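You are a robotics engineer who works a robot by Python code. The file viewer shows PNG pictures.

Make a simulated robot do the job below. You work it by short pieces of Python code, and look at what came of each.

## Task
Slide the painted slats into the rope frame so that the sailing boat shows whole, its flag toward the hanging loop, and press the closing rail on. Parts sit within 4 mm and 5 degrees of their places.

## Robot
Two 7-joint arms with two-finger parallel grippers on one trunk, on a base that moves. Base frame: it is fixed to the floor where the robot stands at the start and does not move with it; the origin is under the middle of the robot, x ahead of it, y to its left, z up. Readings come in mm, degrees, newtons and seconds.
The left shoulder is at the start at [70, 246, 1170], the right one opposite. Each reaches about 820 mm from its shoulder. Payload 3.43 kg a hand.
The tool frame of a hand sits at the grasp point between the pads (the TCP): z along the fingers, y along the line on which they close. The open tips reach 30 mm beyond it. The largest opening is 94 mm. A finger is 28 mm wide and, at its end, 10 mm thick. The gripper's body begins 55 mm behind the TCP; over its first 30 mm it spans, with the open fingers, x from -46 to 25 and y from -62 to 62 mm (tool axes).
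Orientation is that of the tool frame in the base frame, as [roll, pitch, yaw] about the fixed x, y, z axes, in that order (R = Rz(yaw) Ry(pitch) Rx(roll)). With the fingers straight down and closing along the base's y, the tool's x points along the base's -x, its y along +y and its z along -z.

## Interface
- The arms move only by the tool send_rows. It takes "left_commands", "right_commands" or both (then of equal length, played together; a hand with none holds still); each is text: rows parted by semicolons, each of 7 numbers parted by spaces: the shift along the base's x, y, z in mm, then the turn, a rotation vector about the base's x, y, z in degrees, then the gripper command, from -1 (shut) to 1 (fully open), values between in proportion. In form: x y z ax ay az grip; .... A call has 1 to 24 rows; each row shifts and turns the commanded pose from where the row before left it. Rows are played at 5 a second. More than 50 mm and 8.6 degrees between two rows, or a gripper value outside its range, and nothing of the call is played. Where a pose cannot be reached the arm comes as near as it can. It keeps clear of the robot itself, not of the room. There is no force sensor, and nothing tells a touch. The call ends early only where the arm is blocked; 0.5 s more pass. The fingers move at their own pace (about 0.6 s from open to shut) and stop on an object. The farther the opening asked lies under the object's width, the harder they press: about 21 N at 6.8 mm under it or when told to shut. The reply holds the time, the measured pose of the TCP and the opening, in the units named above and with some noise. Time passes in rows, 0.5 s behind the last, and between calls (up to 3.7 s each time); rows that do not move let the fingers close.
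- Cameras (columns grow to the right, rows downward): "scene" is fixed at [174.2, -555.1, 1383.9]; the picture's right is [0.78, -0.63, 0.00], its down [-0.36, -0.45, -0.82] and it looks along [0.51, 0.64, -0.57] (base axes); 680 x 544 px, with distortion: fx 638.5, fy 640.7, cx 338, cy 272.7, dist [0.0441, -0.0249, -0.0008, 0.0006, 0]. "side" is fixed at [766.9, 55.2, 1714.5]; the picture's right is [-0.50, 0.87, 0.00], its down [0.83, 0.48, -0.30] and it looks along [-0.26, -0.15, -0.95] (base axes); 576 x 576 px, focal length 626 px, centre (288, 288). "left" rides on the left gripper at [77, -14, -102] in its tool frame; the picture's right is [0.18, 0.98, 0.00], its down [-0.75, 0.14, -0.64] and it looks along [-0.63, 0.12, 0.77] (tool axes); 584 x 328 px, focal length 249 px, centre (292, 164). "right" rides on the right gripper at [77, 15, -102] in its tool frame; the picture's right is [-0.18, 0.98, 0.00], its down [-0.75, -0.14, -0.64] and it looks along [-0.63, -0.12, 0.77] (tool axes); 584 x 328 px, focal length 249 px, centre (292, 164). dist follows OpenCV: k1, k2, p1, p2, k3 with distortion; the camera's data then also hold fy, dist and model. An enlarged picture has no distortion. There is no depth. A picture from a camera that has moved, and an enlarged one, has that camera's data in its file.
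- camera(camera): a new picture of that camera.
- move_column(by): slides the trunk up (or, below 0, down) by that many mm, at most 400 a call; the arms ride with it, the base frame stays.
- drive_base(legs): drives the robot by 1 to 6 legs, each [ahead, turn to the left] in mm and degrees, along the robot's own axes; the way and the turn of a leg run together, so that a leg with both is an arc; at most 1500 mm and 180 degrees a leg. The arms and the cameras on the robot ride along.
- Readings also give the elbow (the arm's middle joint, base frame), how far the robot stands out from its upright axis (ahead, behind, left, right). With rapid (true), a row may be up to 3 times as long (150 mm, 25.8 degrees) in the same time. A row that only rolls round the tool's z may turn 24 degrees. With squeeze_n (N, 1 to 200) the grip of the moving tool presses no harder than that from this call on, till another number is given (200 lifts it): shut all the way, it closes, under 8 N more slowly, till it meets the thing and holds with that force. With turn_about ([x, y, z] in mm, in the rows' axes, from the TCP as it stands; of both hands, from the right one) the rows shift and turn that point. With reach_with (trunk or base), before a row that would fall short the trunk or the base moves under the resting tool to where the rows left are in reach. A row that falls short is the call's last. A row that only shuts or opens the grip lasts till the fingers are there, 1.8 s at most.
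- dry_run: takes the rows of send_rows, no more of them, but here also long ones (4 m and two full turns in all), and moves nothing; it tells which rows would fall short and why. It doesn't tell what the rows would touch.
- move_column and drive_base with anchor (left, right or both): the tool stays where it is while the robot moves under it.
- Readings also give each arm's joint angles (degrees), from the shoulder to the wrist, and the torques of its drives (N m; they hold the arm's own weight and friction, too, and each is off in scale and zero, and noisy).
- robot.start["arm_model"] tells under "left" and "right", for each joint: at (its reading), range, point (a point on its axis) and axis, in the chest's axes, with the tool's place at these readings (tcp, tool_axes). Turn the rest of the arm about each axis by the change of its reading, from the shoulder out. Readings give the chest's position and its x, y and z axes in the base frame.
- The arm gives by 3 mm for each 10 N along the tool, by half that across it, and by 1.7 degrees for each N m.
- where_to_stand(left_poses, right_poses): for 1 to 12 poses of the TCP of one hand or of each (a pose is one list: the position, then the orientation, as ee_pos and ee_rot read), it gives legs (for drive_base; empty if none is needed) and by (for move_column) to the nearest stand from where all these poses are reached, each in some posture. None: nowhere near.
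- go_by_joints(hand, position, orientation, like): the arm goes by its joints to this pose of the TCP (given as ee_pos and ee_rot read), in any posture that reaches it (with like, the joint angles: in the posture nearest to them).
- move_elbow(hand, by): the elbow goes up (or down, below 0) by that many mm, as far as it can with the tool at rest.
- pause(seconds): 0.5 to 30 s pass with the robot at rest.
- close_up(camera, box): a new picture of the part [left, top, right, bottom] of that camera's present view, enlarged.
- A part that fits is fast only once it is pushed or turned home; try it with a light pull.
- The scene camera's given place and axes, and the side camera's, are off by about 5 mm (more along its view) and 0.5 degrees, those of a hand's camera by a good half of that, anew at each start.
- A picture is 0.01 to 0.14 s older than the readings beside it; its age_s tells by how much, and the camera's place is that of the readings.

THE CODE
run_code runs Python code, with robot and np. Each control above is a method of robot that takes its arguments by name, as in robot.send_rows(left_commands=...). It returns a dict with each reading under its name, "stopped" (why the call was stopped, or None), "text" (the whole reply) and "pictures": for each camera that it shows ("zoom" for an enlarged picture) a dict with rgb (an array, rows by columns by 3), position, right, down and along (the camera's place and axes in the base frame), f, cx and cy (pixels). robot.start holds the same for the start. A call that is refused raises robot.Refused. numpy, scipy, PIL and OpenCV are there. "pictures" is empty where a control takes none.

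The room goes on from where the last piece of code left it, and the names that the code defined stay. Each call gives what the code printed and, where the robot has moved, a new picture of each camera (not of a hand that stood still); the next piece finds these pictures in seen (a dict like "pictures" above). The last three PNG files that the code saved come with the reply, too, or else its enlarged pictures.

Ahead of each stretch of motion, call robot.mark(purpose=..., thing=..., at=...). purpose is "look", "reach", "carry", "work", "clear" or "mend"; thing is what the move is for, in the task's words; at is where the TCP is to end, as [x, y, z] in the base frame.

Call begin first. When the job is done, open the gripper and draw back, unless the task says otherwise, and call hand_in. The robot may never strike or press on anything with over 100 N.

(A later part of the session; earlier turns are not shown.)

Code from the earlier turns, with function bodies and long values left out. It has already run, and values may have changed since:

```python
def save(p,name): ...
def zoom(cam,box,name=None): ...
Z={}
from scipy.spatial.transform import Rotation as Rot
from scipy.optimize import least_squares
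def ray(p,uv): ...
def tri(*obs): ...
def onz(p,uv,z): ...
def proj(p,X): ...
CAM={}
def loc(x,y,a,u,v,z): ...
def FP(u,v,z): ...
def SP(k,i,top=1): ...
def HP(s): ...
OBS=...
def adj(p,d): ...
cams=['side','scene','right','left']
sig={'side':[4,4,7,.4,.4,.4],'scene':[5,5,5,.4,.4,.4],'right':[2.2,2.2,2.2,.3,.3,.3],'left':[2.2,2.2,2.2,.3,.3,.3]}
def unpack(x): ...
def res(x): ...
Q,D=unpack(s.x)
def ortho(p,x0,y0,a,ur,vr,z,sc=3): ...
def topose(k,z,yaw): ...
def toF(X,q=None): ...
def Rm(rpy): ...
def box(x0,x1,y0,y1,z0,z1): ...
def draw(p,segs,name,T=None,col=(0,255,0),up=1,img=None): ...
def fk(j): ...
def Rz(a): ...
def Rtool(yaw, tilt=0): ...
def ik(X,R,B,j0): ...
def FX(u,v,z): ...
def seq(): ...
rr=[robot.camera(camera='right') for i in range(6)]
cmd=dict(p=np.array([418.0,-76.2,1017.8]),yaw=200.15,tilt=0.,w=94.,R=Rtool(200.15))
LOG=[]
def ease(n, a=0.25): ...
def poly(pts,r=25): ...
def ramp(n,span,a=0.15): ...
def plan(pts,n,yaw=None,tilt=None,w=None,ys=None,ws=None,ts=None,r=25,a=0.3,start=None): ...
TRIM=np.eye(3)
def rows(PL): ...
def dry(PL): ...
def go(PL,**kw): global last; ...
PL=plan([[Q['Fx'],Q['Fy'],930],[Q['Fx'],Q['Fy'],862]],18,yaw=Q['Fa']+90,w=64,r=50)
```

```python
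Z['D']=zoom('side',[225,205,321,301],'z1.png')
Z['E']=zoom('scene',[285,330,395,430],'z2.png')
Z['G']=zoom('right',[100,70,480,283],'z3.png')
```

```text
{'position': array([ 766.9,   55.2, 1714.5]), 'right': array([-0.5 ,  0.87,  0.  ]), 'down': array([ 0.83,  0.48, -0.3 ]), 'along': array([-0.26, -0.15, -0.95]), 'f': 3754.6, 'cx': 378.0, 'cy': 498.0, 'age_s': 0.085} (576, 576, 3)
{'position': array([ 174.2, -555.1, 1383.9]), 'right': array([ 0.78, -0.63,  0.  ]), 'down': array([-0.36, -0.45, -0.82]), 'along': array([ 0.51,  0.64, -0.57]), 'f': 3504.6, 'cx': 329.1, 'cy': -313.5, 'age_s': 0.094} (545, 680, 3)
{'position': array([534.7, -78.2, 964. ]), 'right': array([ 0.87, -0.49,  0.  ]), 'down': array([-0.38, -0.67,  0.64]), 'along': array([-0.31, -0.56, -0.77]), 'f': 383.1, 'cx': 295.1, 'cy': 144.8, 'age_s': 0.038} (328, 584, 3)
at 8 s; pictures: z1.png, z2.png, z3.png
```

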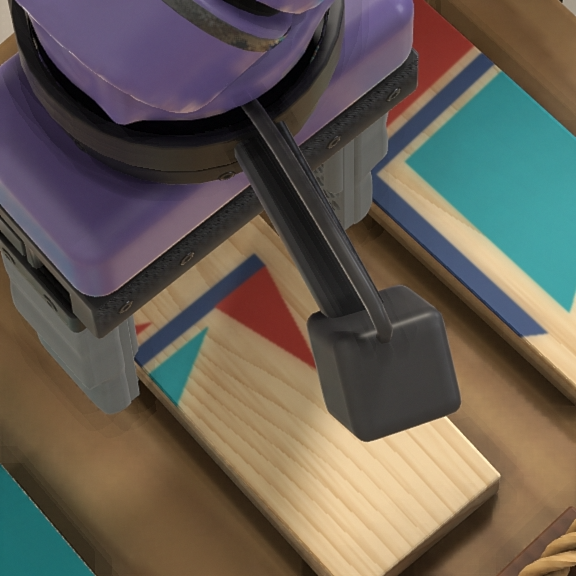

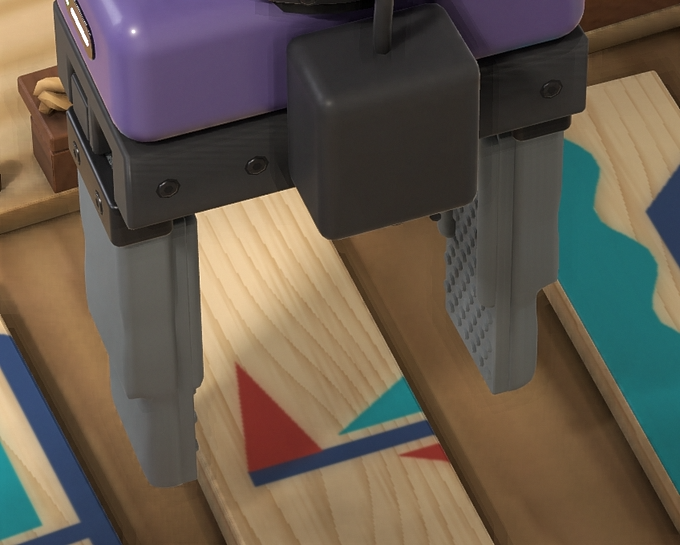

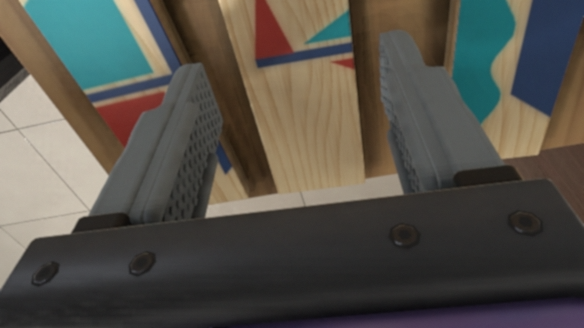

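```python
for k in 'CDu':CAM[k]='side'
for k in 'tBEw':CAM[k]='scene'
POSE={0:(np.array(robot.start['right_ee_pos']),Rm(robot.start['right_ee_rot']),94.0),
      1:(np.array([418.6,-75.9,1017.4]),Rm([179.9,0.2,-159.9]),94.0),
      2:(np.array(last['right_ee_pos']),Rm(last['right_ee_rot']),64.7)}
PI={'m':0,'o':0,'x':1,'y':1,'A':2,'G':2}
for k in PI:CAM[k]='right'
def camR(p):return np.stack([p['right'],p['down'],p['along']],1)
for k in 'mxA':
    p,R,_=POSE[PI[k]];print(R.T@(Z[k]['position']-p),np.round(R.T@camR(Z[k]),4).T.tolist())
M0=(np.array([77.,15,-102]),Rot.from_matrix(sum(POSE[PI[k]][1].T@camR(Z[k]) for k in 'mxA')/3).as_matrix())
par2=dict(Q);par2.update(sx=24,s1=21,s2=38,sz=-63,px=13,pz=29.6)
OB=list(OBS)
OB=[o for o in OB if not (o[0]=='r' and o[1]==(344,163)) and not (o[0]=='e' and o[1]==(210,85))]
OB+=[('w',(94,138),FP('0','W','tb')),('w',(277,514),FP('0','-W','tb')),('w',(281,529),FP('0','-W','0')),('w',(142,109),FP('up','vp','zp')),('w',(320,448),FP('up','-vp','zp')),
('w',(345,390),FP('ur','-vl','zt')),('w',(372,436),FP('ur','-W','zt')),('w',(375,481),FP('ur','-W','tb')),('w',(189,137),FP('ur','vw','tb')),('w',(192,109),FP('ur','vl','zt')),('w',(192,121),FP('ur','vl','zl')),('w',(347,402),FP('ur','-vl','zl')),('w',(173,73),FP('ur','W','zt')),
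('x',(52,90),SP('L',1)),('x',(449,263),SP('L',2)),('x',(503,156),SP('L',3)),('x',(43,134),SP('F',0)),('x',(22,242),SP('F',1)),
('y',(386,192),SP('F',2)),('y',(432,112),SP('F',3)),('y',(33,120),SP('H',0)),('y',(15,198),SP('H',1)),('y',(320,316),SP('H',2)),('y',(358,259),SP('H',3)),('y',(504,66),FP('0','-W','tb')),('y',(520,156),FP('ur','-vl','zt')),('y',(504,113),FP('up','-vp','zp'))]
PAINT={'f1':('F',dict(A=(252,97),B=(272,204),h=(378,346),x=(303,297),y=(319,94),j=(363,145),E=(237,362))),
'f2':('F',dict(A=(253,196),B=(283,290),h=(322,243),j=(373,227),C=(324,254),x=(234,247),y=(249,43),E=(254,488),D=(257,254))),
'f3':('F',dict(A=(305,169),B=(338,253),h=(281,306),j=(426,193),C=(286,308),x=(232,296),y=(247,91),E=(338,434),D=(208,326))),
'f4':('F',dict(A=(335,189),B=(379,267),h=(233,302),j=(466,206),x=(203,303),y=(218,99),E=(399,455))),
'l1':('L',dict(A=(48,37),B=(80,191),g=(411,438),j=(176,132),C=(554,297),x=(422,217))),
'l2':('L',dict(A=(137,202),B=(141,315),g=(270,307),j=(237,251),C=(432,187),x=(288,156),D=(406,163))),
'l3':('L',dict(A=(151,222),B=(153,336),g=(246,287),j=(248,273),x=(264,145))),
'l4':('L',dict(B=(219,466),g=(121,171),j=(309,398),x=(126,81))),
'l5':('L',dict(A=(69,31),B=(101,185),g=(393,455),j=(196,126),C=(538,314),x=(413,236))),
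'h1':('H',dict(A=(537,224),i=(189,178),k=(243,366)))}
def PP(n,k):return lambda q:loc(q[k+'x'],q[k+'y'],q[k+'a'],q[n+'u'],q[n+'v'],q['z0']+q['st'])
for n,(k,o) in PAINT.items():
    im=[i for i in o if CAM[i]=='side'][0];X=onz(adj(Z[im],D['side']),o[im],811)
    l=Rz(Q[k+'a']).T@(X-[Q[k+'x'],Q[k+'y'],0]);par2[n+'u'],par2[n+'v']=l[:2]
    for im,uv in o.items():OB.append((im,uv,PP(n,k)))
def TP(i,e):return lambda q:q['T'][i][0]+q['T'][i][1]@np.array(eval(e,{'h':POSE[i][2]/2},q))
for im,i,sx_,d in [('G',2,'sx',{'-s2':(44,273),'-s1':(141,263),'s1':(404,235),'s2':(525,223)}),('D',2,'sx',{'s2':(126,307),'s1':(187,259),'-s1':(334,143),'-s2':(395,95)}),
 ('E',2,'-sx',{'-s2':(168,189),'-s1':(257,166),'s2':(552,90)}),('t',0,'sx',{'s2':(249.5,199),'s1':(274,219),'-s1':(341.5,273),'-s2':(371.5,297.5)}),('u',0,'-sx',{'-s2':(83,80),'s1':(297,187),'s2':(360.5,218)})]:
    for y,uv in d.items():OB.append((im,uv,TP(i,f'({sx_},{y},sz)')))
for im,i,e,uv in [('E',2,'(-px,h,pz)',(494,394)),('E',2,'(-px,-h,pz)',(197,482)),('D',2,'(px,h,pz)',(138,397)),('G',2,'(px,-h,pz)',(201,63)),('G',2,'(px,h,pz)',(380,34)),
 ('t',0,'(px,h,pz)',(296,385)),('t',0,'(-px,h,pz)',(354,358)),('u',0,'(-px,-h,pz)',(116,281)),('u',0,'(-px,h,pz)',(413,434))]:OB.append((im,uv,TP(i,e)))
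def RV(d):return Rot.from_rotvec(np.radians(d)).as_matrix()
def handcam(p,T,d):
    q=dict(p);q['position']=T[0]+T[1]@(M0[0]+d[:3]);R=T[1]@RV(d[3:])@M0[1];q['right'],q['down'],q['along']=R.T;return q
def BA(par,OB):
    keys=list(par);nk=len(keys);ids=sorted(POSE)
    def un(x):
        q=dict(zip(keys,x[:nk]));D={c:x[nk+6*i:nk+6*i+6] for i,c in enumerate(cams)}
        dT={n:x[nk+24+6*i:nk+30+6*i] for i,n in enumerate(ids)}
        q['T']={n:(POSE[n][0]+d[:3],RV(d[3:])@POSE[n][1]) for n,d in dT.items()};return q,D,dT
    def res(x):
        q,D,dT=un(x);r=[];cc={}
        for im,uv,f in OB:
            if im not in cc:cc[im]=handcam(Z[im],q['T'][PI[im]],D['right']) if im in PI else adj(Z[im],D[CAM[im]])
            r+=list((proj(cc[im],f(q))-uv)/1.5)
        for c in cams:r+=list(D[c]/sig[c])
        for n,d in dT.items():r+=list(d/[.7,.7,.7,.12,.12,.12])
        r.append((q['pz']-29.6)/.3)
        return np.array(r)
    s=least_squares(res,np.r_[[par[k] for k in keys],np.zeros(24+6*len(ids))],loss='soft_l1',max_nfev=40)
    q,D,dT=un(s.x);cov=np.linalg.inv(s.jac.T@s.jac)
    for i,k in enumerate(keys):print(k,round(q[k],2),'±%.2f'%cov[i,i]**.5,end='; ')
    print();print(D);print(dT)
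    r=res(s.x)[:2*len(OB)].reshape(-1,2)*1.5
    print('rms',r.std());print([(OB[i][0],OB[i][1],r[i].round(1)) for i in range(len(OB)) if np.abs(r[i]).max()>2.8])
    return q,D
Q2,D2=BA(par2,OB)
```

```text
[  78.22   14.59 -102.32] [[-0.1846, 0.9828, 0.0021], [-0.7552, -0.1405, -0.6403], [-0.6289, -0.1198, 0.7682]]
[  78.78   14.66 -103.25] [[-0.1825, 0.9832, -0.0001], [-0.7554, -0.1403, -0.6401], [-0.6293, -0.1169, 0.7684]]
[  75.15   12.96 -102.9 ] [[-0.1835, 0.9829, -0.0021], [-0.754, -0.1422, -0.6413], [-0.6307, -0.1161, 0.7673]]
z0 801.08 ±1.21; tb 7.08 ±0.36; W 100.94 ±0.38; Lb 245.27 ±0.92; ur 29.88 ±0.24; zt 24.84 ±0.41; vl 77.65 ±0.33; vw 86.14 ±0.40; zl 19.78 ±0.50; uh 229.45 ±0.87; up 16.13 ±0.26; vp 93.25 ±0.41; zp 19.3 ±0.45; fx 500.03 ±0.90; fy 66.78 ±0.98; fa -15.36 ±0.13; sl 166.66 ±0.63; sw 49.15 ±0.24; st 11.11 ±0.27; Lx 427.12 ±0.71; Ly -124.47 ±0.59; La -14.45 ±0.17; Fx 497.25 ±0.77; Fy -145.95 ±0.61; Fa -18.42 ±0.17; Hx 586.61 ±0.94; Hy -169.81 ±0.71; Ha -19.81 ±0.17; Ux 699.49 ±1.24; Uy -205.01 ±0.92; Ua -25.59 ±0.19; Rx 820.12 ±1.64; Ry -66.38 ±1.10; Ra -11.72 ±0.16; rl 202.36 ±0.83; rw 24.99 ±0.37; rt 17.27 ±0.35; rh 92.9 ±0.44; sx 24.18 ±0.20; s1 21.49 ±0.15; s2 39.19 ±0.19; sz -63.85 ±0.61; px 13.6 ±0.34; pz 29.53 ±0.31; f1u -8.41 ±0.29; f1v 33.56 ±0.33; f2u -17.17 ±0.25; f2v -2.09 ±0.26; f3u 4.82 ±0.25; f3v 5.11 ±0.28; f4u 14.86 ±0.27; f4v -5.06 ±0.32; l1u 11.45 ±0.33; l1v 63.75 ±0.39; l2u 11.29 ±0.28; l2v 5.09 ±0.29; l3u 11.54 ±0.30; l3v -4.91 ±0.33; l4u 11.14 ±0.35; l4v -58.65 ±0.39; l5u 19.07 ±0.34; l5v 63.65 ±0.38; h1u 2.7 ±0.42; h1v -41.58 ±0.50; 
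{'side': array([-2.8 ,  0.33, -7.93,  0.19,  0.15,  0.33]), 'scene': array([ 0.11,  2.75, -0.37,  0.05,  0.56, -0.19]), 'right': array([-2.21, -1.46,  1.88,  0.03, -0.05, -0.48]), 'left': array([-0.56, -0.28, -3.24,  0.12,  0.13, -0.1 ])}
{0: array([ 0.97,  0.08, -0.63, -0.02,  0.02, -0.01]), 1: array([ 0.11,  0.39,  0.18,  0.1 , -0.01,  0.01]), 2: array([-0.87, -0.58,  0.8 ,  0.04, -0.1 , -0.  ])}
rms 1.0423743639069034
[('c', (94, 46), array([-3.5, -1. ])), ('b', (380, 255), array([2.9, 0.3])), ('e', (515, 374), array([ 0.7, -3.2])), ('e', (210, 102), array([ 3. , -0.5])), ('e', (205, 120), array([-3.1, -0.7])), ('o', (68, 38), array([ 3.4, -0.4])), ('x', (413, 236), array([ 0.2, -2.8])), ('E', (494, 394), array([-3.8,  2.5])), ('E', (197, 482), array([ 2.8, -3.2])), ('D', (138, 397), array([ 4.4, -4.2])), ('u', (413, 434), array([-2.3, -2.8]))]
at 8 s; pictures: none, as the robot has not moved
```

```python
Q0=Q;Q={k:v for k,v in Q2.items() if k!='T'};D=D2
def hold(w,n=1):return [dict(p=cmd['p'].copy(),yaw=cmd['yaw'],tilt=cmd['tilt'],w=w) for i in range(n)]
def then(PL,w,n=1):return PL+[dict(PL[-1],w=w) for i in range(n)]
ZG=832.
PL=plan([[497.2,-146.6,ZG]],4,yaw=71.6)
PL=then(then(PL,64),0)
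dry(PL)
r=go(PL)
Z['A2']=zoom('right',[120,0,460,191],'z1.png')
Z['B2']=zoom('scene',[270,350,410,490],'z2.png')
Z['C2']=zoom('side',[205,200,317,312],'z3.png')
```

```text
every row is in reach
t 9.8 stopped None pos [496.4, -146.2, 832.7] rot [180.0, 0.1, 71.6] w 49.3 
 err [-0.8  0.4  0.7] rot err [-0.09  0.03  0.  ] 
 j [146.2, 27.3, 0.7, 121.3, -39.0, -36.4, 166.3] tq [11.37, -4.63, 3.01, -3.28, 0.03, 0.02, 0.04] chest [0.8, 0.6, 1099.5] []
{'position': array([534.3, -77.5, 933.4]), 'right': array([ 0.87, -0.49, -0.  ]), 'down': array([-0.37, -0.67,  0.64]), 'along': array([-0.31, -0.56, -0.77]), 'f': 428.0, 'cx': 295.4, 'cy': 281.6, 'age_s': 0.044} (328, 584, 3)
{'position': array([ 174.2, -555.1, 1383.9]), 'right': array([ 0.78, -0.63,  0.  ]), 'down': array([-0.36, -0.45, -0.82]), 'along': array([ 0.51,  0.64, -0.57]), 'f': 2508.8, 'cx': 332.2, 'cy': -302.4, 'age_s': 0.1} (545, 680, 3)
{'position': array([ 766.9,   55.2, 1714.5]), 'right': array([-0.5 ,  0.87,  0.  ]), 'down': array([ 0.83,  0.48, -0.3 ]), 'along': array([-0.26, -0.15, -0.95]), 'f': 3218.2, 'cx': 426.9, 'cy': 452.6, 'age_s': 0.091} (576, 576, 3)
at 10 s; pictures: scene, right, side, z1.png, z2.png, z3.png
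```

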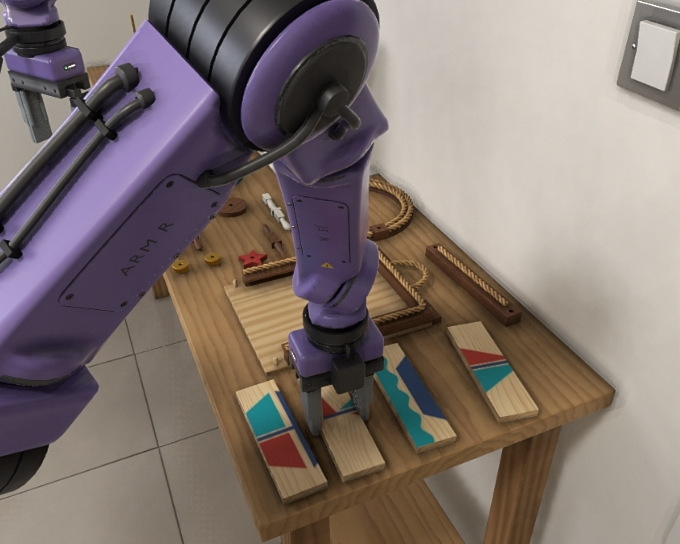

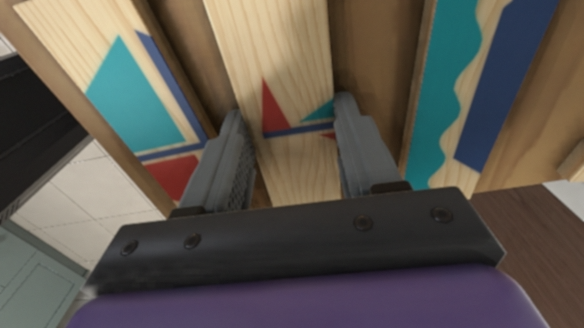

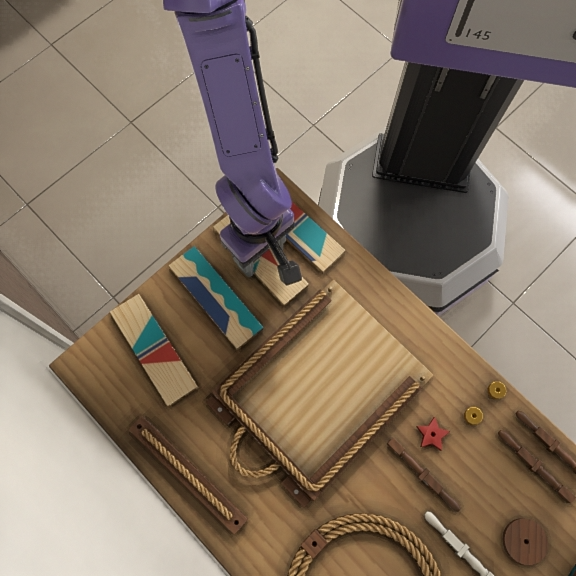

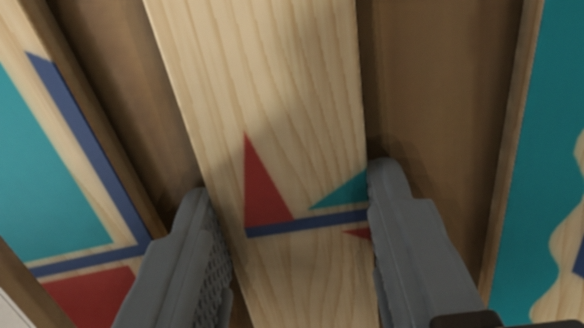

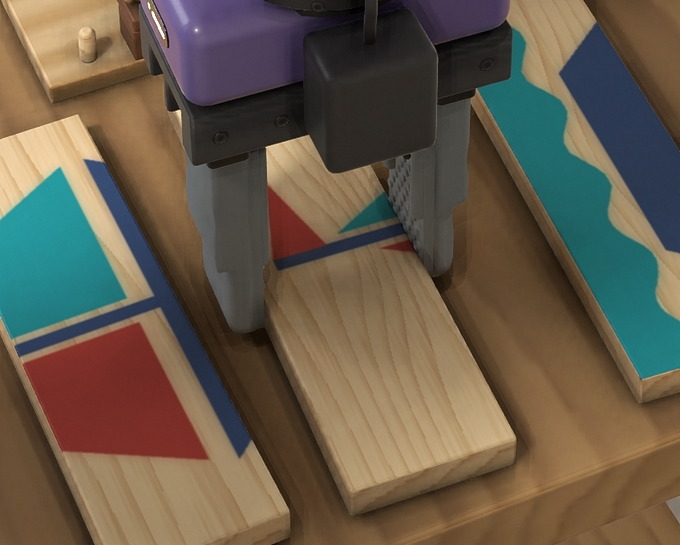

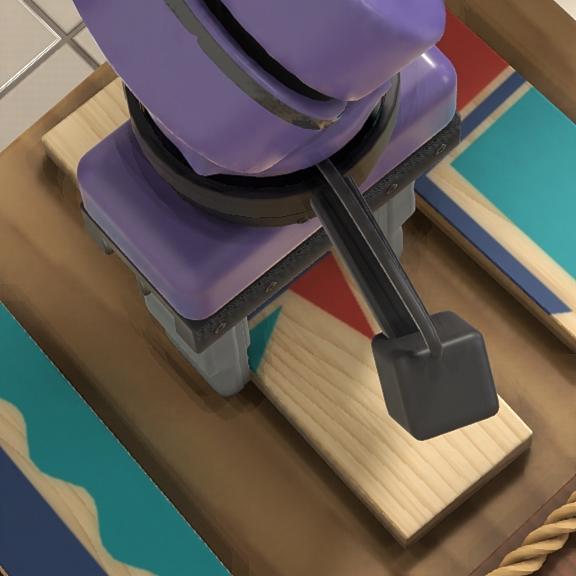

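```python
def swing(p1,yaw1,zt,n=24,up=4,down=5,lat=(1,22),w=None,ws=None,first=(3.5,6.5),lastt=(6.5,3.5)):
    p0=cmd['p'];dy=yaw1-cmd['yaw'];m=n-len(first)-len(lastt)
    mid=(abs(dy)-sum(first)-sum(lastt))/m
    ya=cmd['yaw']+np.sign(dy)*np.cumsum(list(first)+[mid]*m+list(lastt))
    e=ramp(n,lat,.3)
    zu=np.r_[np.sin(np.arange(1,up+1)/up*np.pi/2),np.ones(n-up)]
    zd=ramp(n,(n-down,n),.5)
    w=cmd['w'] if w is None else w;g=ramp(n,ws)
    return [dict(p=np.r_[p0[:2]+(np.array(p1[:2])-p0[:2])*e[i],p0[2]+(zt-p0[2])*zu[i]+(p1[2]-zt)*zd[i]],yaw=ya[i],tilt=0.,w=cmd['w']+(w-cmd['w'])*g[i]) for i in range(n)]
YF=Q['fa']+270
tgt=FX(0,0,0);tgt[2]=866
PL=swing(tgt,YF,884)
dry(PL)
robot.mark(purpose="carry",thing="flag slat",at=list(FX(182,0,38)))
r=go(PL)
Z['A3']=zoom('right',[120,0,460,191],'z1.png')
Z['B3']=zoom('scene',[205,255,345,385],'z2.png')
Z['C3']=zoom('side',[300,260,450,410],'z3.png')
```

```text
every row is in reach
t 15.1 stopped None pos [499.8, 68.2, 865.0] rot [179.9, 0.0, -105.4] w 49.3 
 err [-0.23  1.42 -1.  ] rot err [ 0.03  0.1  -0.04] 
 j [115.2, 27.3, 52.7, 100.3, -49.5, -74.2, 27.0] tq [15.08, -0.58, 7.33, -3.07, 0.1, -0.07, -0.01] chest [0.9, 0.6, 1100.5] []
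{'position': array([463.2,  -3. , 967.9]), 'right': array([-0.9 ,  0.44,  0.  ]), 'down': array([0.34, 0.69, 0.64]), 'along': array([ 0.28,  0.58, -0.77]), 'f': 428.0, 'cx': 295.4, 'cy': 281.6, 'age_s': 0.026} (328, 584, 3)
{'position': array([ 174.2, -555.1, 1383.9]), 'right': array([ 0.78, -0.63,  0.  ]), 'down': array([-0.36, -0.45, -0.82]), 'along': array([ 0.51,  0.64, -0.57]), 'f': 2689.3, 'cx': 604.8, 'cy': 74.3, 'age_s': 0.083} (545, 680, 3)
{'position': array([ 766.9,   55.2, 1714.5]), 'right': array([-0.5 ,  0.87,  0.  ]), 'down': array([ 0.83,  0.48, -0.3 ]), 'along': array([-0.26, -0.15, -0.95]), 'f': 2402.9, 'cx': -46.1, 'cy': 107.5, 'age_s': 0.074} (576, 576, 3)
at 15 s; pictures: scene, right, side, z1.png, z2.png, z3.png
```

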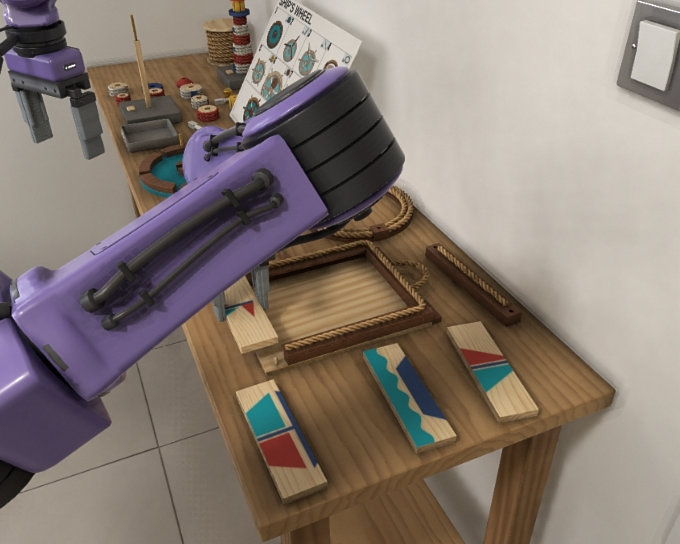

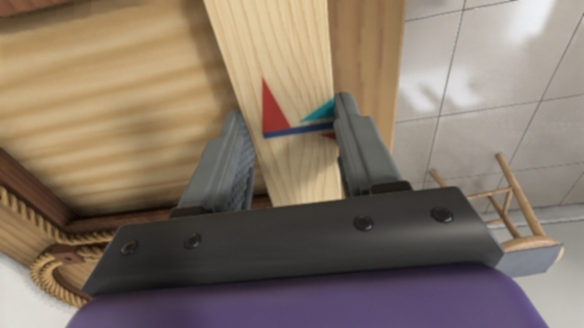

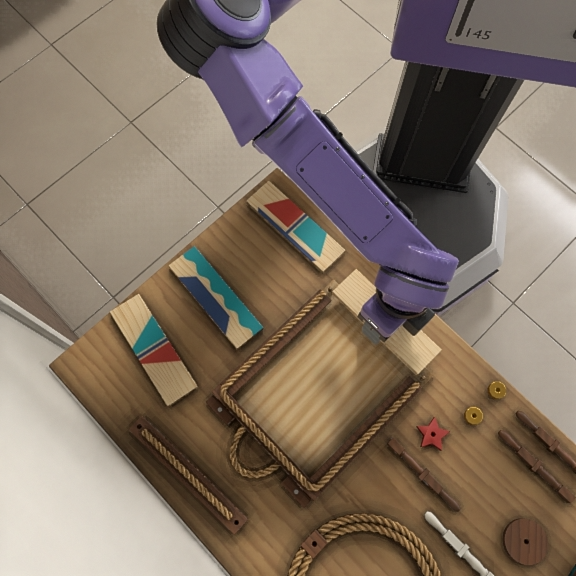

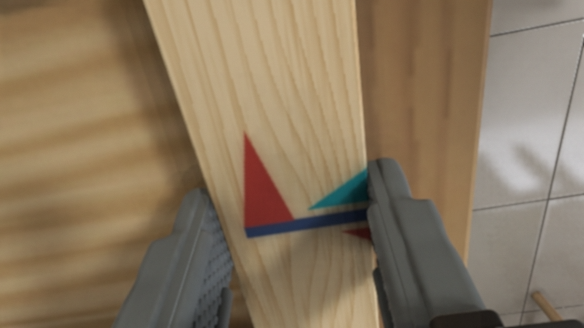

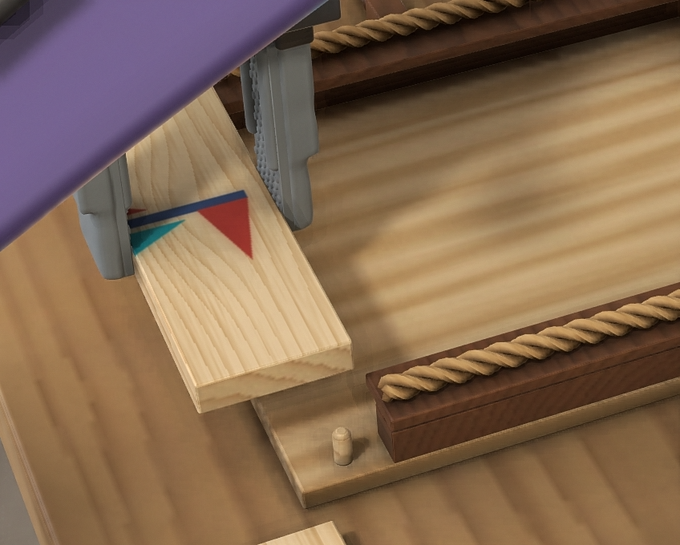

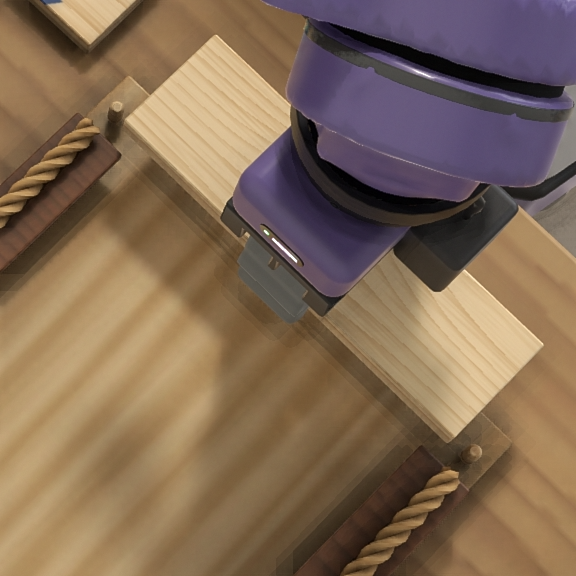

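```python
def S_(k):return adj(Z[k],D['side'])
def N_(k):return adj(Z[k],D['scene'])
for a,b in [((216,34),(196,388)),((125,122),(352,345))]:
    X,e=tri((S_('C3'),a),(N_('B3'),b));print(toF(X),e)
zt_=Q['z0']+11.1+34
c=np.array([toF(onz(S_('C3'),uv,zt_)) for uv in [(216,34),(125,122),(450,438),(543,345)]]);print(c,c.mean(0))
for uv,z in [((132,76),7.1),((512,441),7.1),((121,155),24.8),((423,446),24.8),((78,113),24.8),((469,490),24.8)]:print(toF(onz(S_('C3'),uv,Q['z0']+z)))
print(toF(np.array(last['right_ee_pos'])))
```

```text
[-24.69 -83.15  43.68] [np.float64(0.20114793712844986), np.float64(0.2011479371285412)]
[ 24.62 -82.86  42.69] [np.float64(0.0832396896735484), np.float64(0.08323968967354312)]
[[-24.42 -82.84  45.1 ]
 [ 25.19 -82.43  45.1 ]
 [ 26.15  82.59  45.1 ]
 [-23.41  83.33  45.1 ]] [ 0.88  0.16 45.1 ]
[  -0.55 -100.04    7.1 ]
[  0.06 100.65   7.1 ]
[ 30.2 -77.6  24.8]
[30.01 78.19 24.8 ]
[  30.07 -100.89   24.8 ]
[ 29.9  100.87  24.8 ]
[-0.6   1.31 63.92]
at 15 s; pictures: none, as the robot has not moved
```

```python
def FZ(u,v,z):
    X=FX(u,v,0);X[2]=z;return X
ZS=838.9
PL=plan([FZ(0,0,ZS),FZ(8,0,ZS)],7,yaw=YF+0.3,ys=(0,3),r=3)
r=go(PL)
print(toF(np.array(last['right_ee_pos'])))
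Z['B4']=zoom('scene',[215,280,335,385],'z2.png')
Z['C4']=zoom('side',[300,260,450,410],'z3.png')
```

```text
t 16.9 stopped None pos [506.1, 64.4, 840.8] rot [179.9, -0.1, -105.0] w 49.3 
 err [-1.65 -0.26  1.9 ] rot err [-0.07  0.12  0.06] 
 j [111.8, 27.0, 52.3, 98.3, -52.3, -72.4, 25.4] tq [14.4, 0.01, 5.76, -2.29, -0.32, -0.04, 0.07] chest [1.0, 1.3, 1098.6] []
[ 6.48 -0.69 39.72]
{'position': array([ 174.2, -555.1, 1383.9]), 'right': array([ 0.78, -0.63,  0.  ]), 'down': array([-0.36, -0.45, -0.82]), 'along': array([ 0.51,  0.64, -0.57]), 'f': 3332.2, 'cx': 668.3, 'cy': -38.3, 'age_s': 0.104} (545, 680, 3)
{'position': array([ 766.9,   55.2, 1714.5]), 'right': array([-0.5 ,  0.87,  0.  ]), 'down': array([ 0.83,  0.48, -0.3 ]), 'along': array([-0.26, -0.15, -0.95]), 'f': 2402.9, 'cx': -46.1, 'cy': 107.5, 'age_s': 0.095} (576, 576, 3)
at 17 s; pictures: scene, right, side, z2.png, z3.png
```

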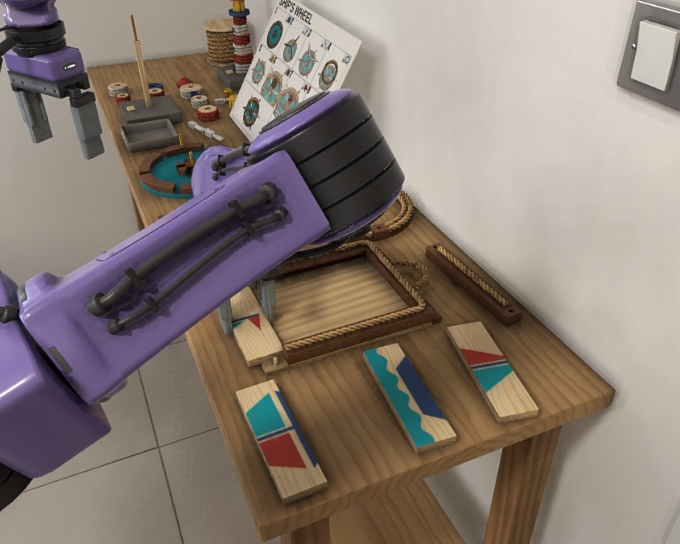

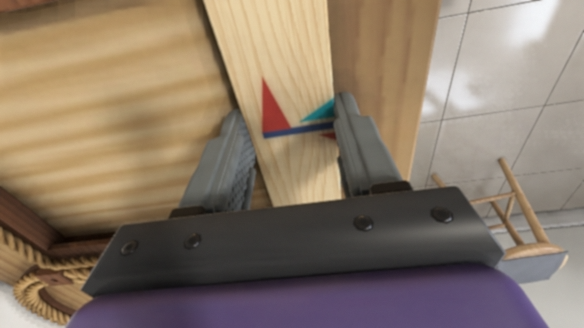

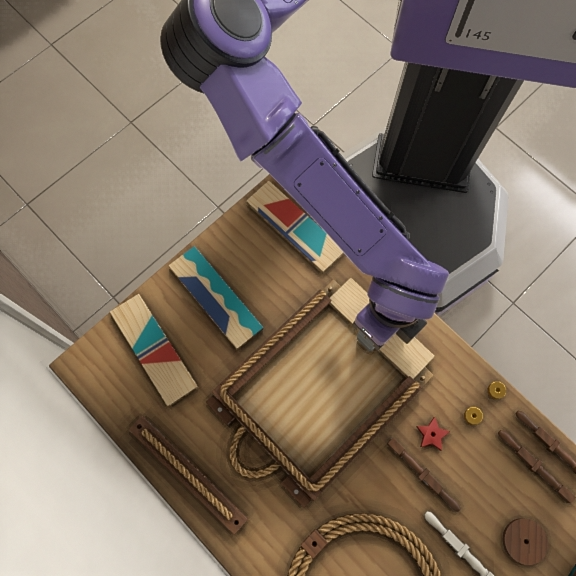

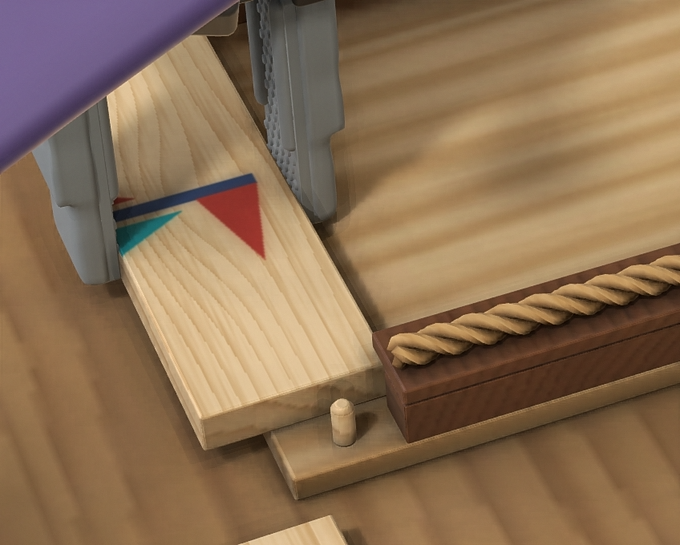

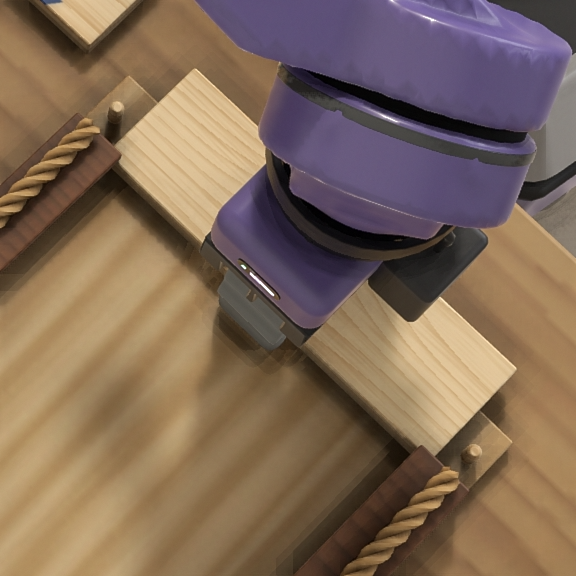

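```python
X,e=tri((S_('C4'),(194,68)),(N_('B4'),(201,420)));print(toF(X),e)
for uv in [(194,68),(516,368),(200,246),(118,166),(305,345),(410,446)]:print(toF(onz(S_('C4'),uv,Q['z0']+18.2)))
Z['a5']=zoom('side',[305,275,365,335],'z1.png')
Z['b5']=zoom('side',[385,345,445,405],'z2.png')
```

```text
[-17.06 -83.51  18.25] [np.float64(0.07578416362827853), np.float64(0.07578416362842925)]
[-17.   -83.55  18.2 ]
[-18.36  82.85  18.2 ]
[ 32.64 -32.4   18.2 ]
[ 32.46 -76.34  18.2 ]
[31.92 21.69 18.2 ]
[31.77 74.97 18.2 ]
{'position': array([ 766.9,   55.2, 1714.5]), 'right': array([-0.5 ,  0.87,  0.  ]), 'down': array([ 0.83,  0.48, -0.3 ]), 'along': array([-0.26, -0.15, -0.95]), 'f': 6007.3, 'cx': -163.2, 'cy': 124.8, 'age_s': 0.095} (576, 576, 3)
{'position': array([ 766.9,   55.2, 1714.5]), 'right': array([-0.5 ,  0.87,  0.  ]), 'down': array([ 0.83,  0.48, -0.3 ]), 'along': array([-0.26, -0.15, -0.95]), 'f': 6007.3, 'cx': -931.2, 'cy': -547.2, 'age_s': 0.095} (576, 576, 3)
at 17 s; pictures: z1.png, z2.png
```

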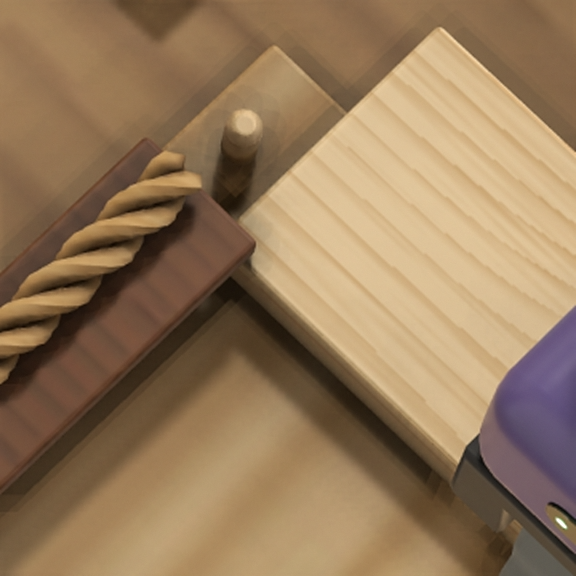

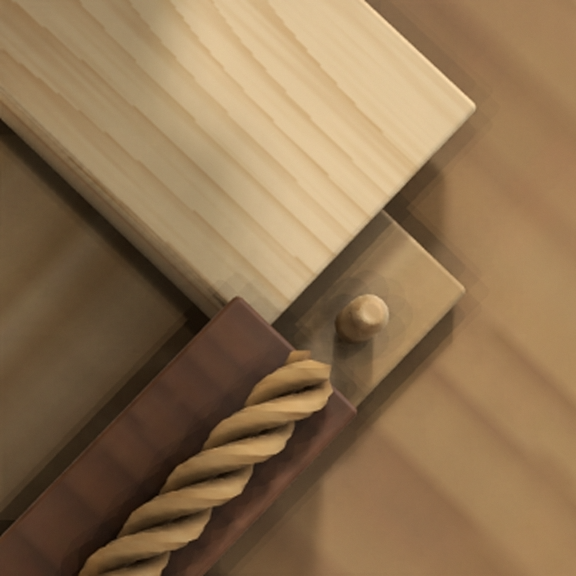

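```python
ZS=839.3
robot.mark(purpose="work",thing="flag slat",at=list(FZ(183,0,ZS)))
PL=plan([FZ(183,0,ZS)],11,yaw=YF,ys=(0,2))
dry(PL)
r=go(PL)
print(toF(np.array(last['right_ee_pos'])))
Z['C5']=zoom('side',[200,330,380,510],'z3.png')
```

```text
every row is in reach
t 19.4 stopped None pos [674.8, 19.8, 840.8] rot [179.9, -0.1, -105.3] w 49.3 
 err [-1.7   1.49  1.5 ] rot err [-0.07  0.12  0.06] 
 j [99.7, 22.9, 56.0, 57.3, -40.8, -83.6, -3.1] tq [19.3, -0.32, 5.41, -3.22, -0.02, -0.04, 0.09] chest [-0.7, -1.0, 1099.3] []
[180.97   0.99  39.72]
{'position': array([ 766.9,   55.2, 1714.5]), 'right': array([-0.5 ,  0.87,  0.  ]), 'down': array([ 0.83,  0.48, -0.3 ]), 'along': array([-0.26, -0.15, -0.95]), 'f': 2002.4, 'cx': 281.6, 'cy': -134.4, 'age_s': 0.069} (576, 576, 3)
at 19 s; pictures: scene, right, side, z3.png
```

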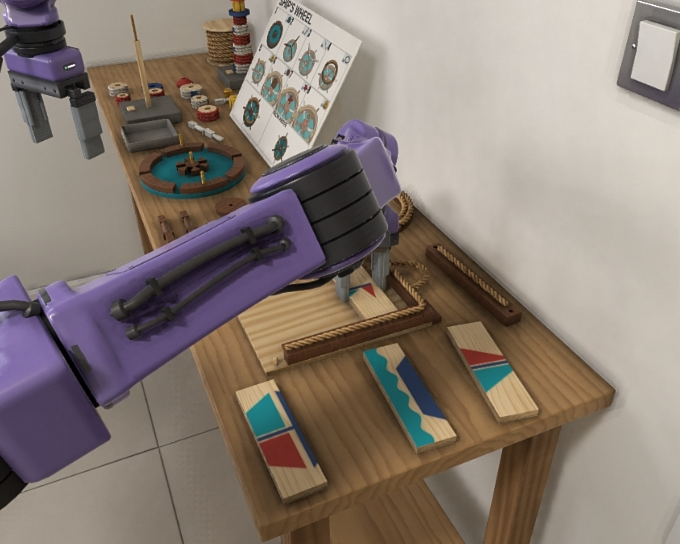

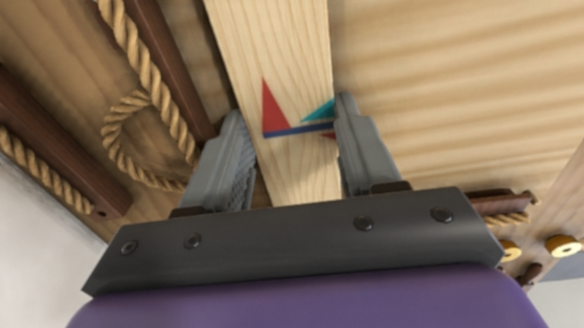

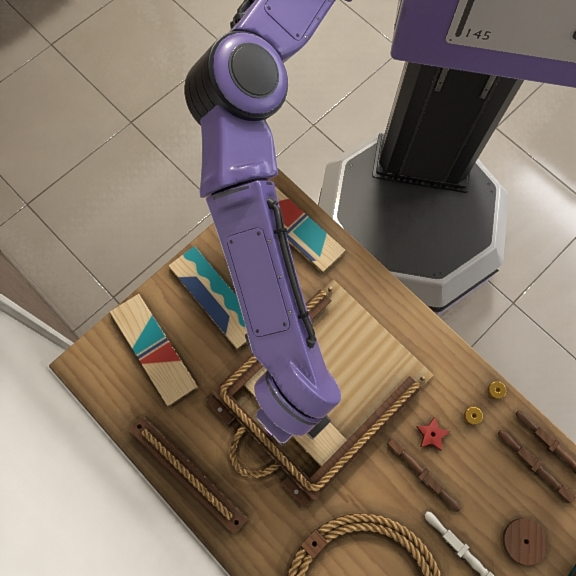

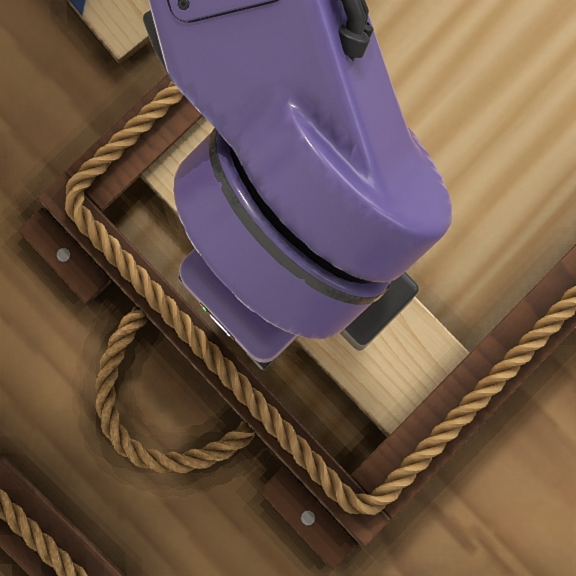

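```python
def release(w=57,up=42):
    p=cmd['p']+[0,0,up]
    robot.mark(purpose="clear",thing=THING,at=list(p))
    PL=hold(w,1);PL+=plan([p],3,start=PL[-1],a=.4)
    return go(PL)
THING="flag slat";release()
THING="upper sails slat"
U=np.array([Q['Ux'],Q['Uy']-.5,ZG+.3])
robot.mark(purpose="reach",thing=THING,at=list(U))
PL=plan([U+[0,0,54],U],11,yaw=Q['Ua']+270,w=68,ys=(0,7),ws=(0,5),r=32,a=.35)
PL=then(PL,68)
dry(PL)
r=go(PL)
Z['A6']=zoom('right',[120,0,460,191],'z1.png')
Z['B6']=zoom('scene',[420,300,560,440],'z2.png')
Z['C6']=zoom('side',[200,330,380,510],'z3.png')
```

```text
t 20.9 stopped None pos [676.5, 19.5, 882.2] rot [179.9, -0.1, -105.3] w 56.8 
 err [0.   1.19 0.9 ] rot err [-0.07  0.12  0.06] 
 j [102.8, 24.6, 59.4, 58.9, -39.9, -89.8, 0.1] tq [19.3, -1.25, 5.93, -3.7, 0.14, -0.1, 0.0] chest [-0.4, -1.0, 1099.3] []
every row is in reach
t 23.5 stopped None pos [699.1, -205.6, 832.9] rot [179.9, -0.1, -115.5] w 68.3 
 err [-0.39 -0.09  0.6 ] rot err [-0.05  0.13  0.09] 
 j [103.0, 51.4, 54.0, 66.7, -47.5, -83.2, -11.0] tq [16.32, -1.84, 6.45, -2.37, -0.04, 0.05, 0.07] chest [-0.5, -1.3, 1099.4] []
{'position': array([ 651.6, -269.9,  935.2]), 'right': array([-0.81,  0.59, -0.  ]), 'down': array([0.45, 0.62, 0.64]), 'along': array([ 0.38,  0.52, -0.77]), 'f': 428.0, 'cx': 295.4, 'cy': 281.6, 'age_s': 0.018} (328, 584, 3)
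{'position': array([ 174.2, -555.1, 1383.9]), 'right': array([ 0.78, -0.63,  0.  ]), 'down': array([-0.36, -0.45, -0.82]), 'along': array([ 0.51,  0.64, -0.57]), 'f': 2502.9, 'cx': -252.9, 'cy': -106.5, 'age_s': 0.041} (545, 680, 3)
{'position': array([ 766.9,   55.2, 1714.5]), 'right': array([-0.5 ,  0.87,  0.  ]), 'down': array([ 0.83,  0.48, -0.3 ]), 'along': array([-0.26, -0.15, -0.95]), 'f': 2002.4, 'cx': 281.6, 'cy': -134.4, 'age_s': 0.098} (576, 576, 3)
at 24 s; pictures: scene, right, side, z1.png, z2.png, z3.png
```

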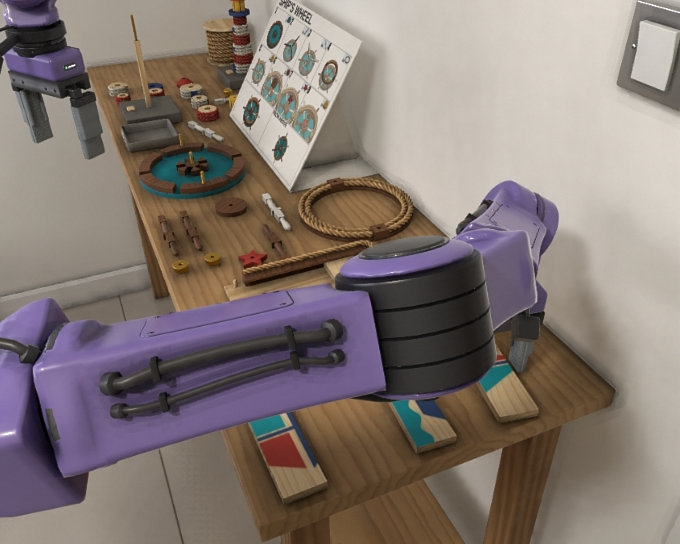

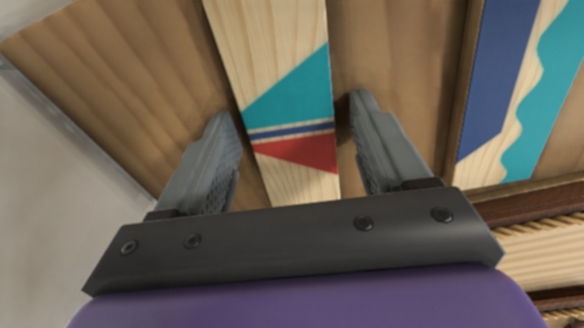

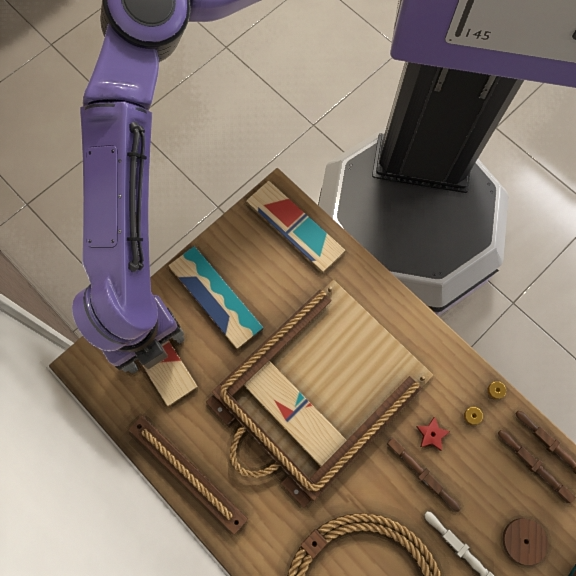

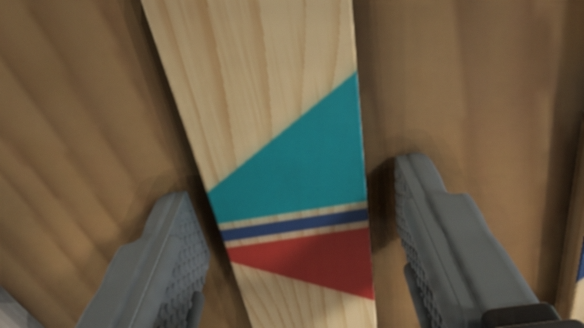

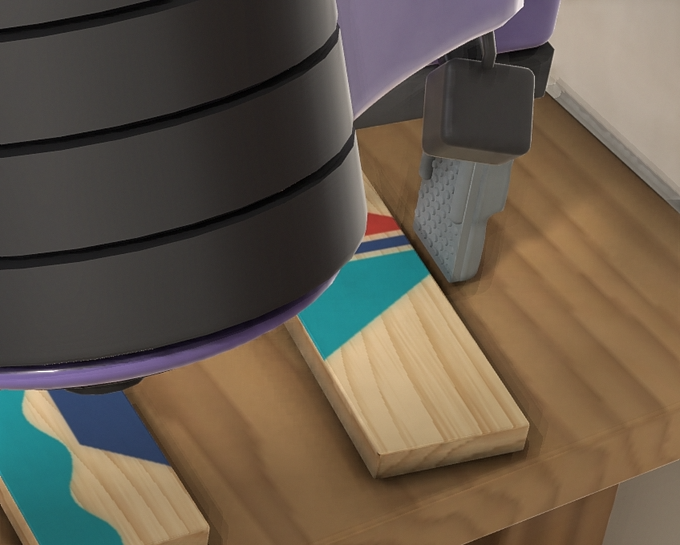

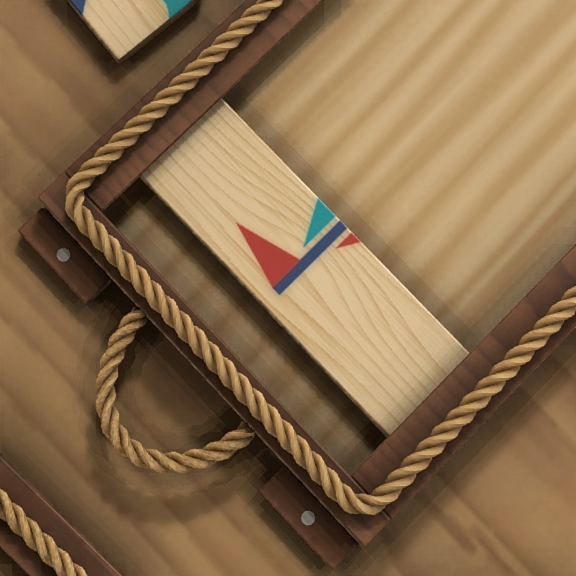

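```python
r=go(hold(0,1))
assert 47<r['right_grip_width']<51
robot.mark(purpose="carry",thing=THING,at=list(FZ(8,0,ZS)))
p0=cmd['p']
PL=plan([p0+[0,0,54],FZ(0,0,886),FZ(0,0,856)],15,yaw=YF,ys=(2,12),r=[30,24],a=.33)
dry(PL)
r=go(PL)
Z['A7']=zoom('right',[120,0,460,191],'z1.png')
Z['B7']=zoom('scene',[215,280,335,385],'z2.png')
Z['C7']=zoom('side',[300,260,450,410],'z3.png')
```

```text
t 24.6 stopped None pos [699.1, -205.3, 832.8] rot [180.0, -0.1, -115.5] w 48.9 
 err [-0.39  0.21  0.5 ] rot err [-0.09  0.04  0.09] 
 j [103.0, 51.4, 53.9, 66.7, -47.6, -83.1, -11.0] tq [15.98, -2.29, 6.3, -2.68, -0.02, 0.02, 0.06] chest [-0.7, -1.1, 1099.4] []
every row is in reach
t 28.2 stopped None pos [499.0, 67.0, 857.3] rot [179.9, -0.1, -105.2] w 48.9 
 err [-1.03  0.22  1.3 ] rot err [-0.07  0.12  0.16] 
 j [112.3, 28.1, 54.6, 100.0, -51.9, -75.3, 28.1] tq [15.9, 0.38, 7.2, -2.03, 0.05, 0.01, 0.09] chest [-0.6, 1.0, 1100.7] []
{'position': array([464.1,  -2.9, 957.9]), 'right': array([-0.9 ,  0.44,  0.  ]), 'down': array([0.34, 0.69, 0.64]), 'along': array([ 0.28,  0.58, -0.77]), 'f': 428.0, 'cx': 295.4, 'cy': 281.6, 'age_s': 0.048} (328, 584, 3)
{'position': array([ 174.2, -555.1, 1383.9]), 'right': array([ 0.78, -0.63,  0.  ]), 'down': array([-0.36, -0.45, -0.82]), 'along': array([ 0.51,  0.64, -0.57]), 'f': 3332.2, 'cx': 668.3, 'cy': -38.3, 'age_s': 0.104} (545, 680, 3)
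{'position': array([ 766.9,   55.2, 1714.5]), 'right': array([-0.5 ,  0.87,  0.  ]), 'down': array([ 0.83,  0.48, -0.3 ]), 'along': array([-0.26, -0.15, -0.95]), 'f': 2402.9, 'cx': -46.1, 'cy': 107.5, 'age_s': 0.095} (576, 576, 3)
at 28 s; pictures: scene, right, side, z1.png, z2.png, z3.png
```

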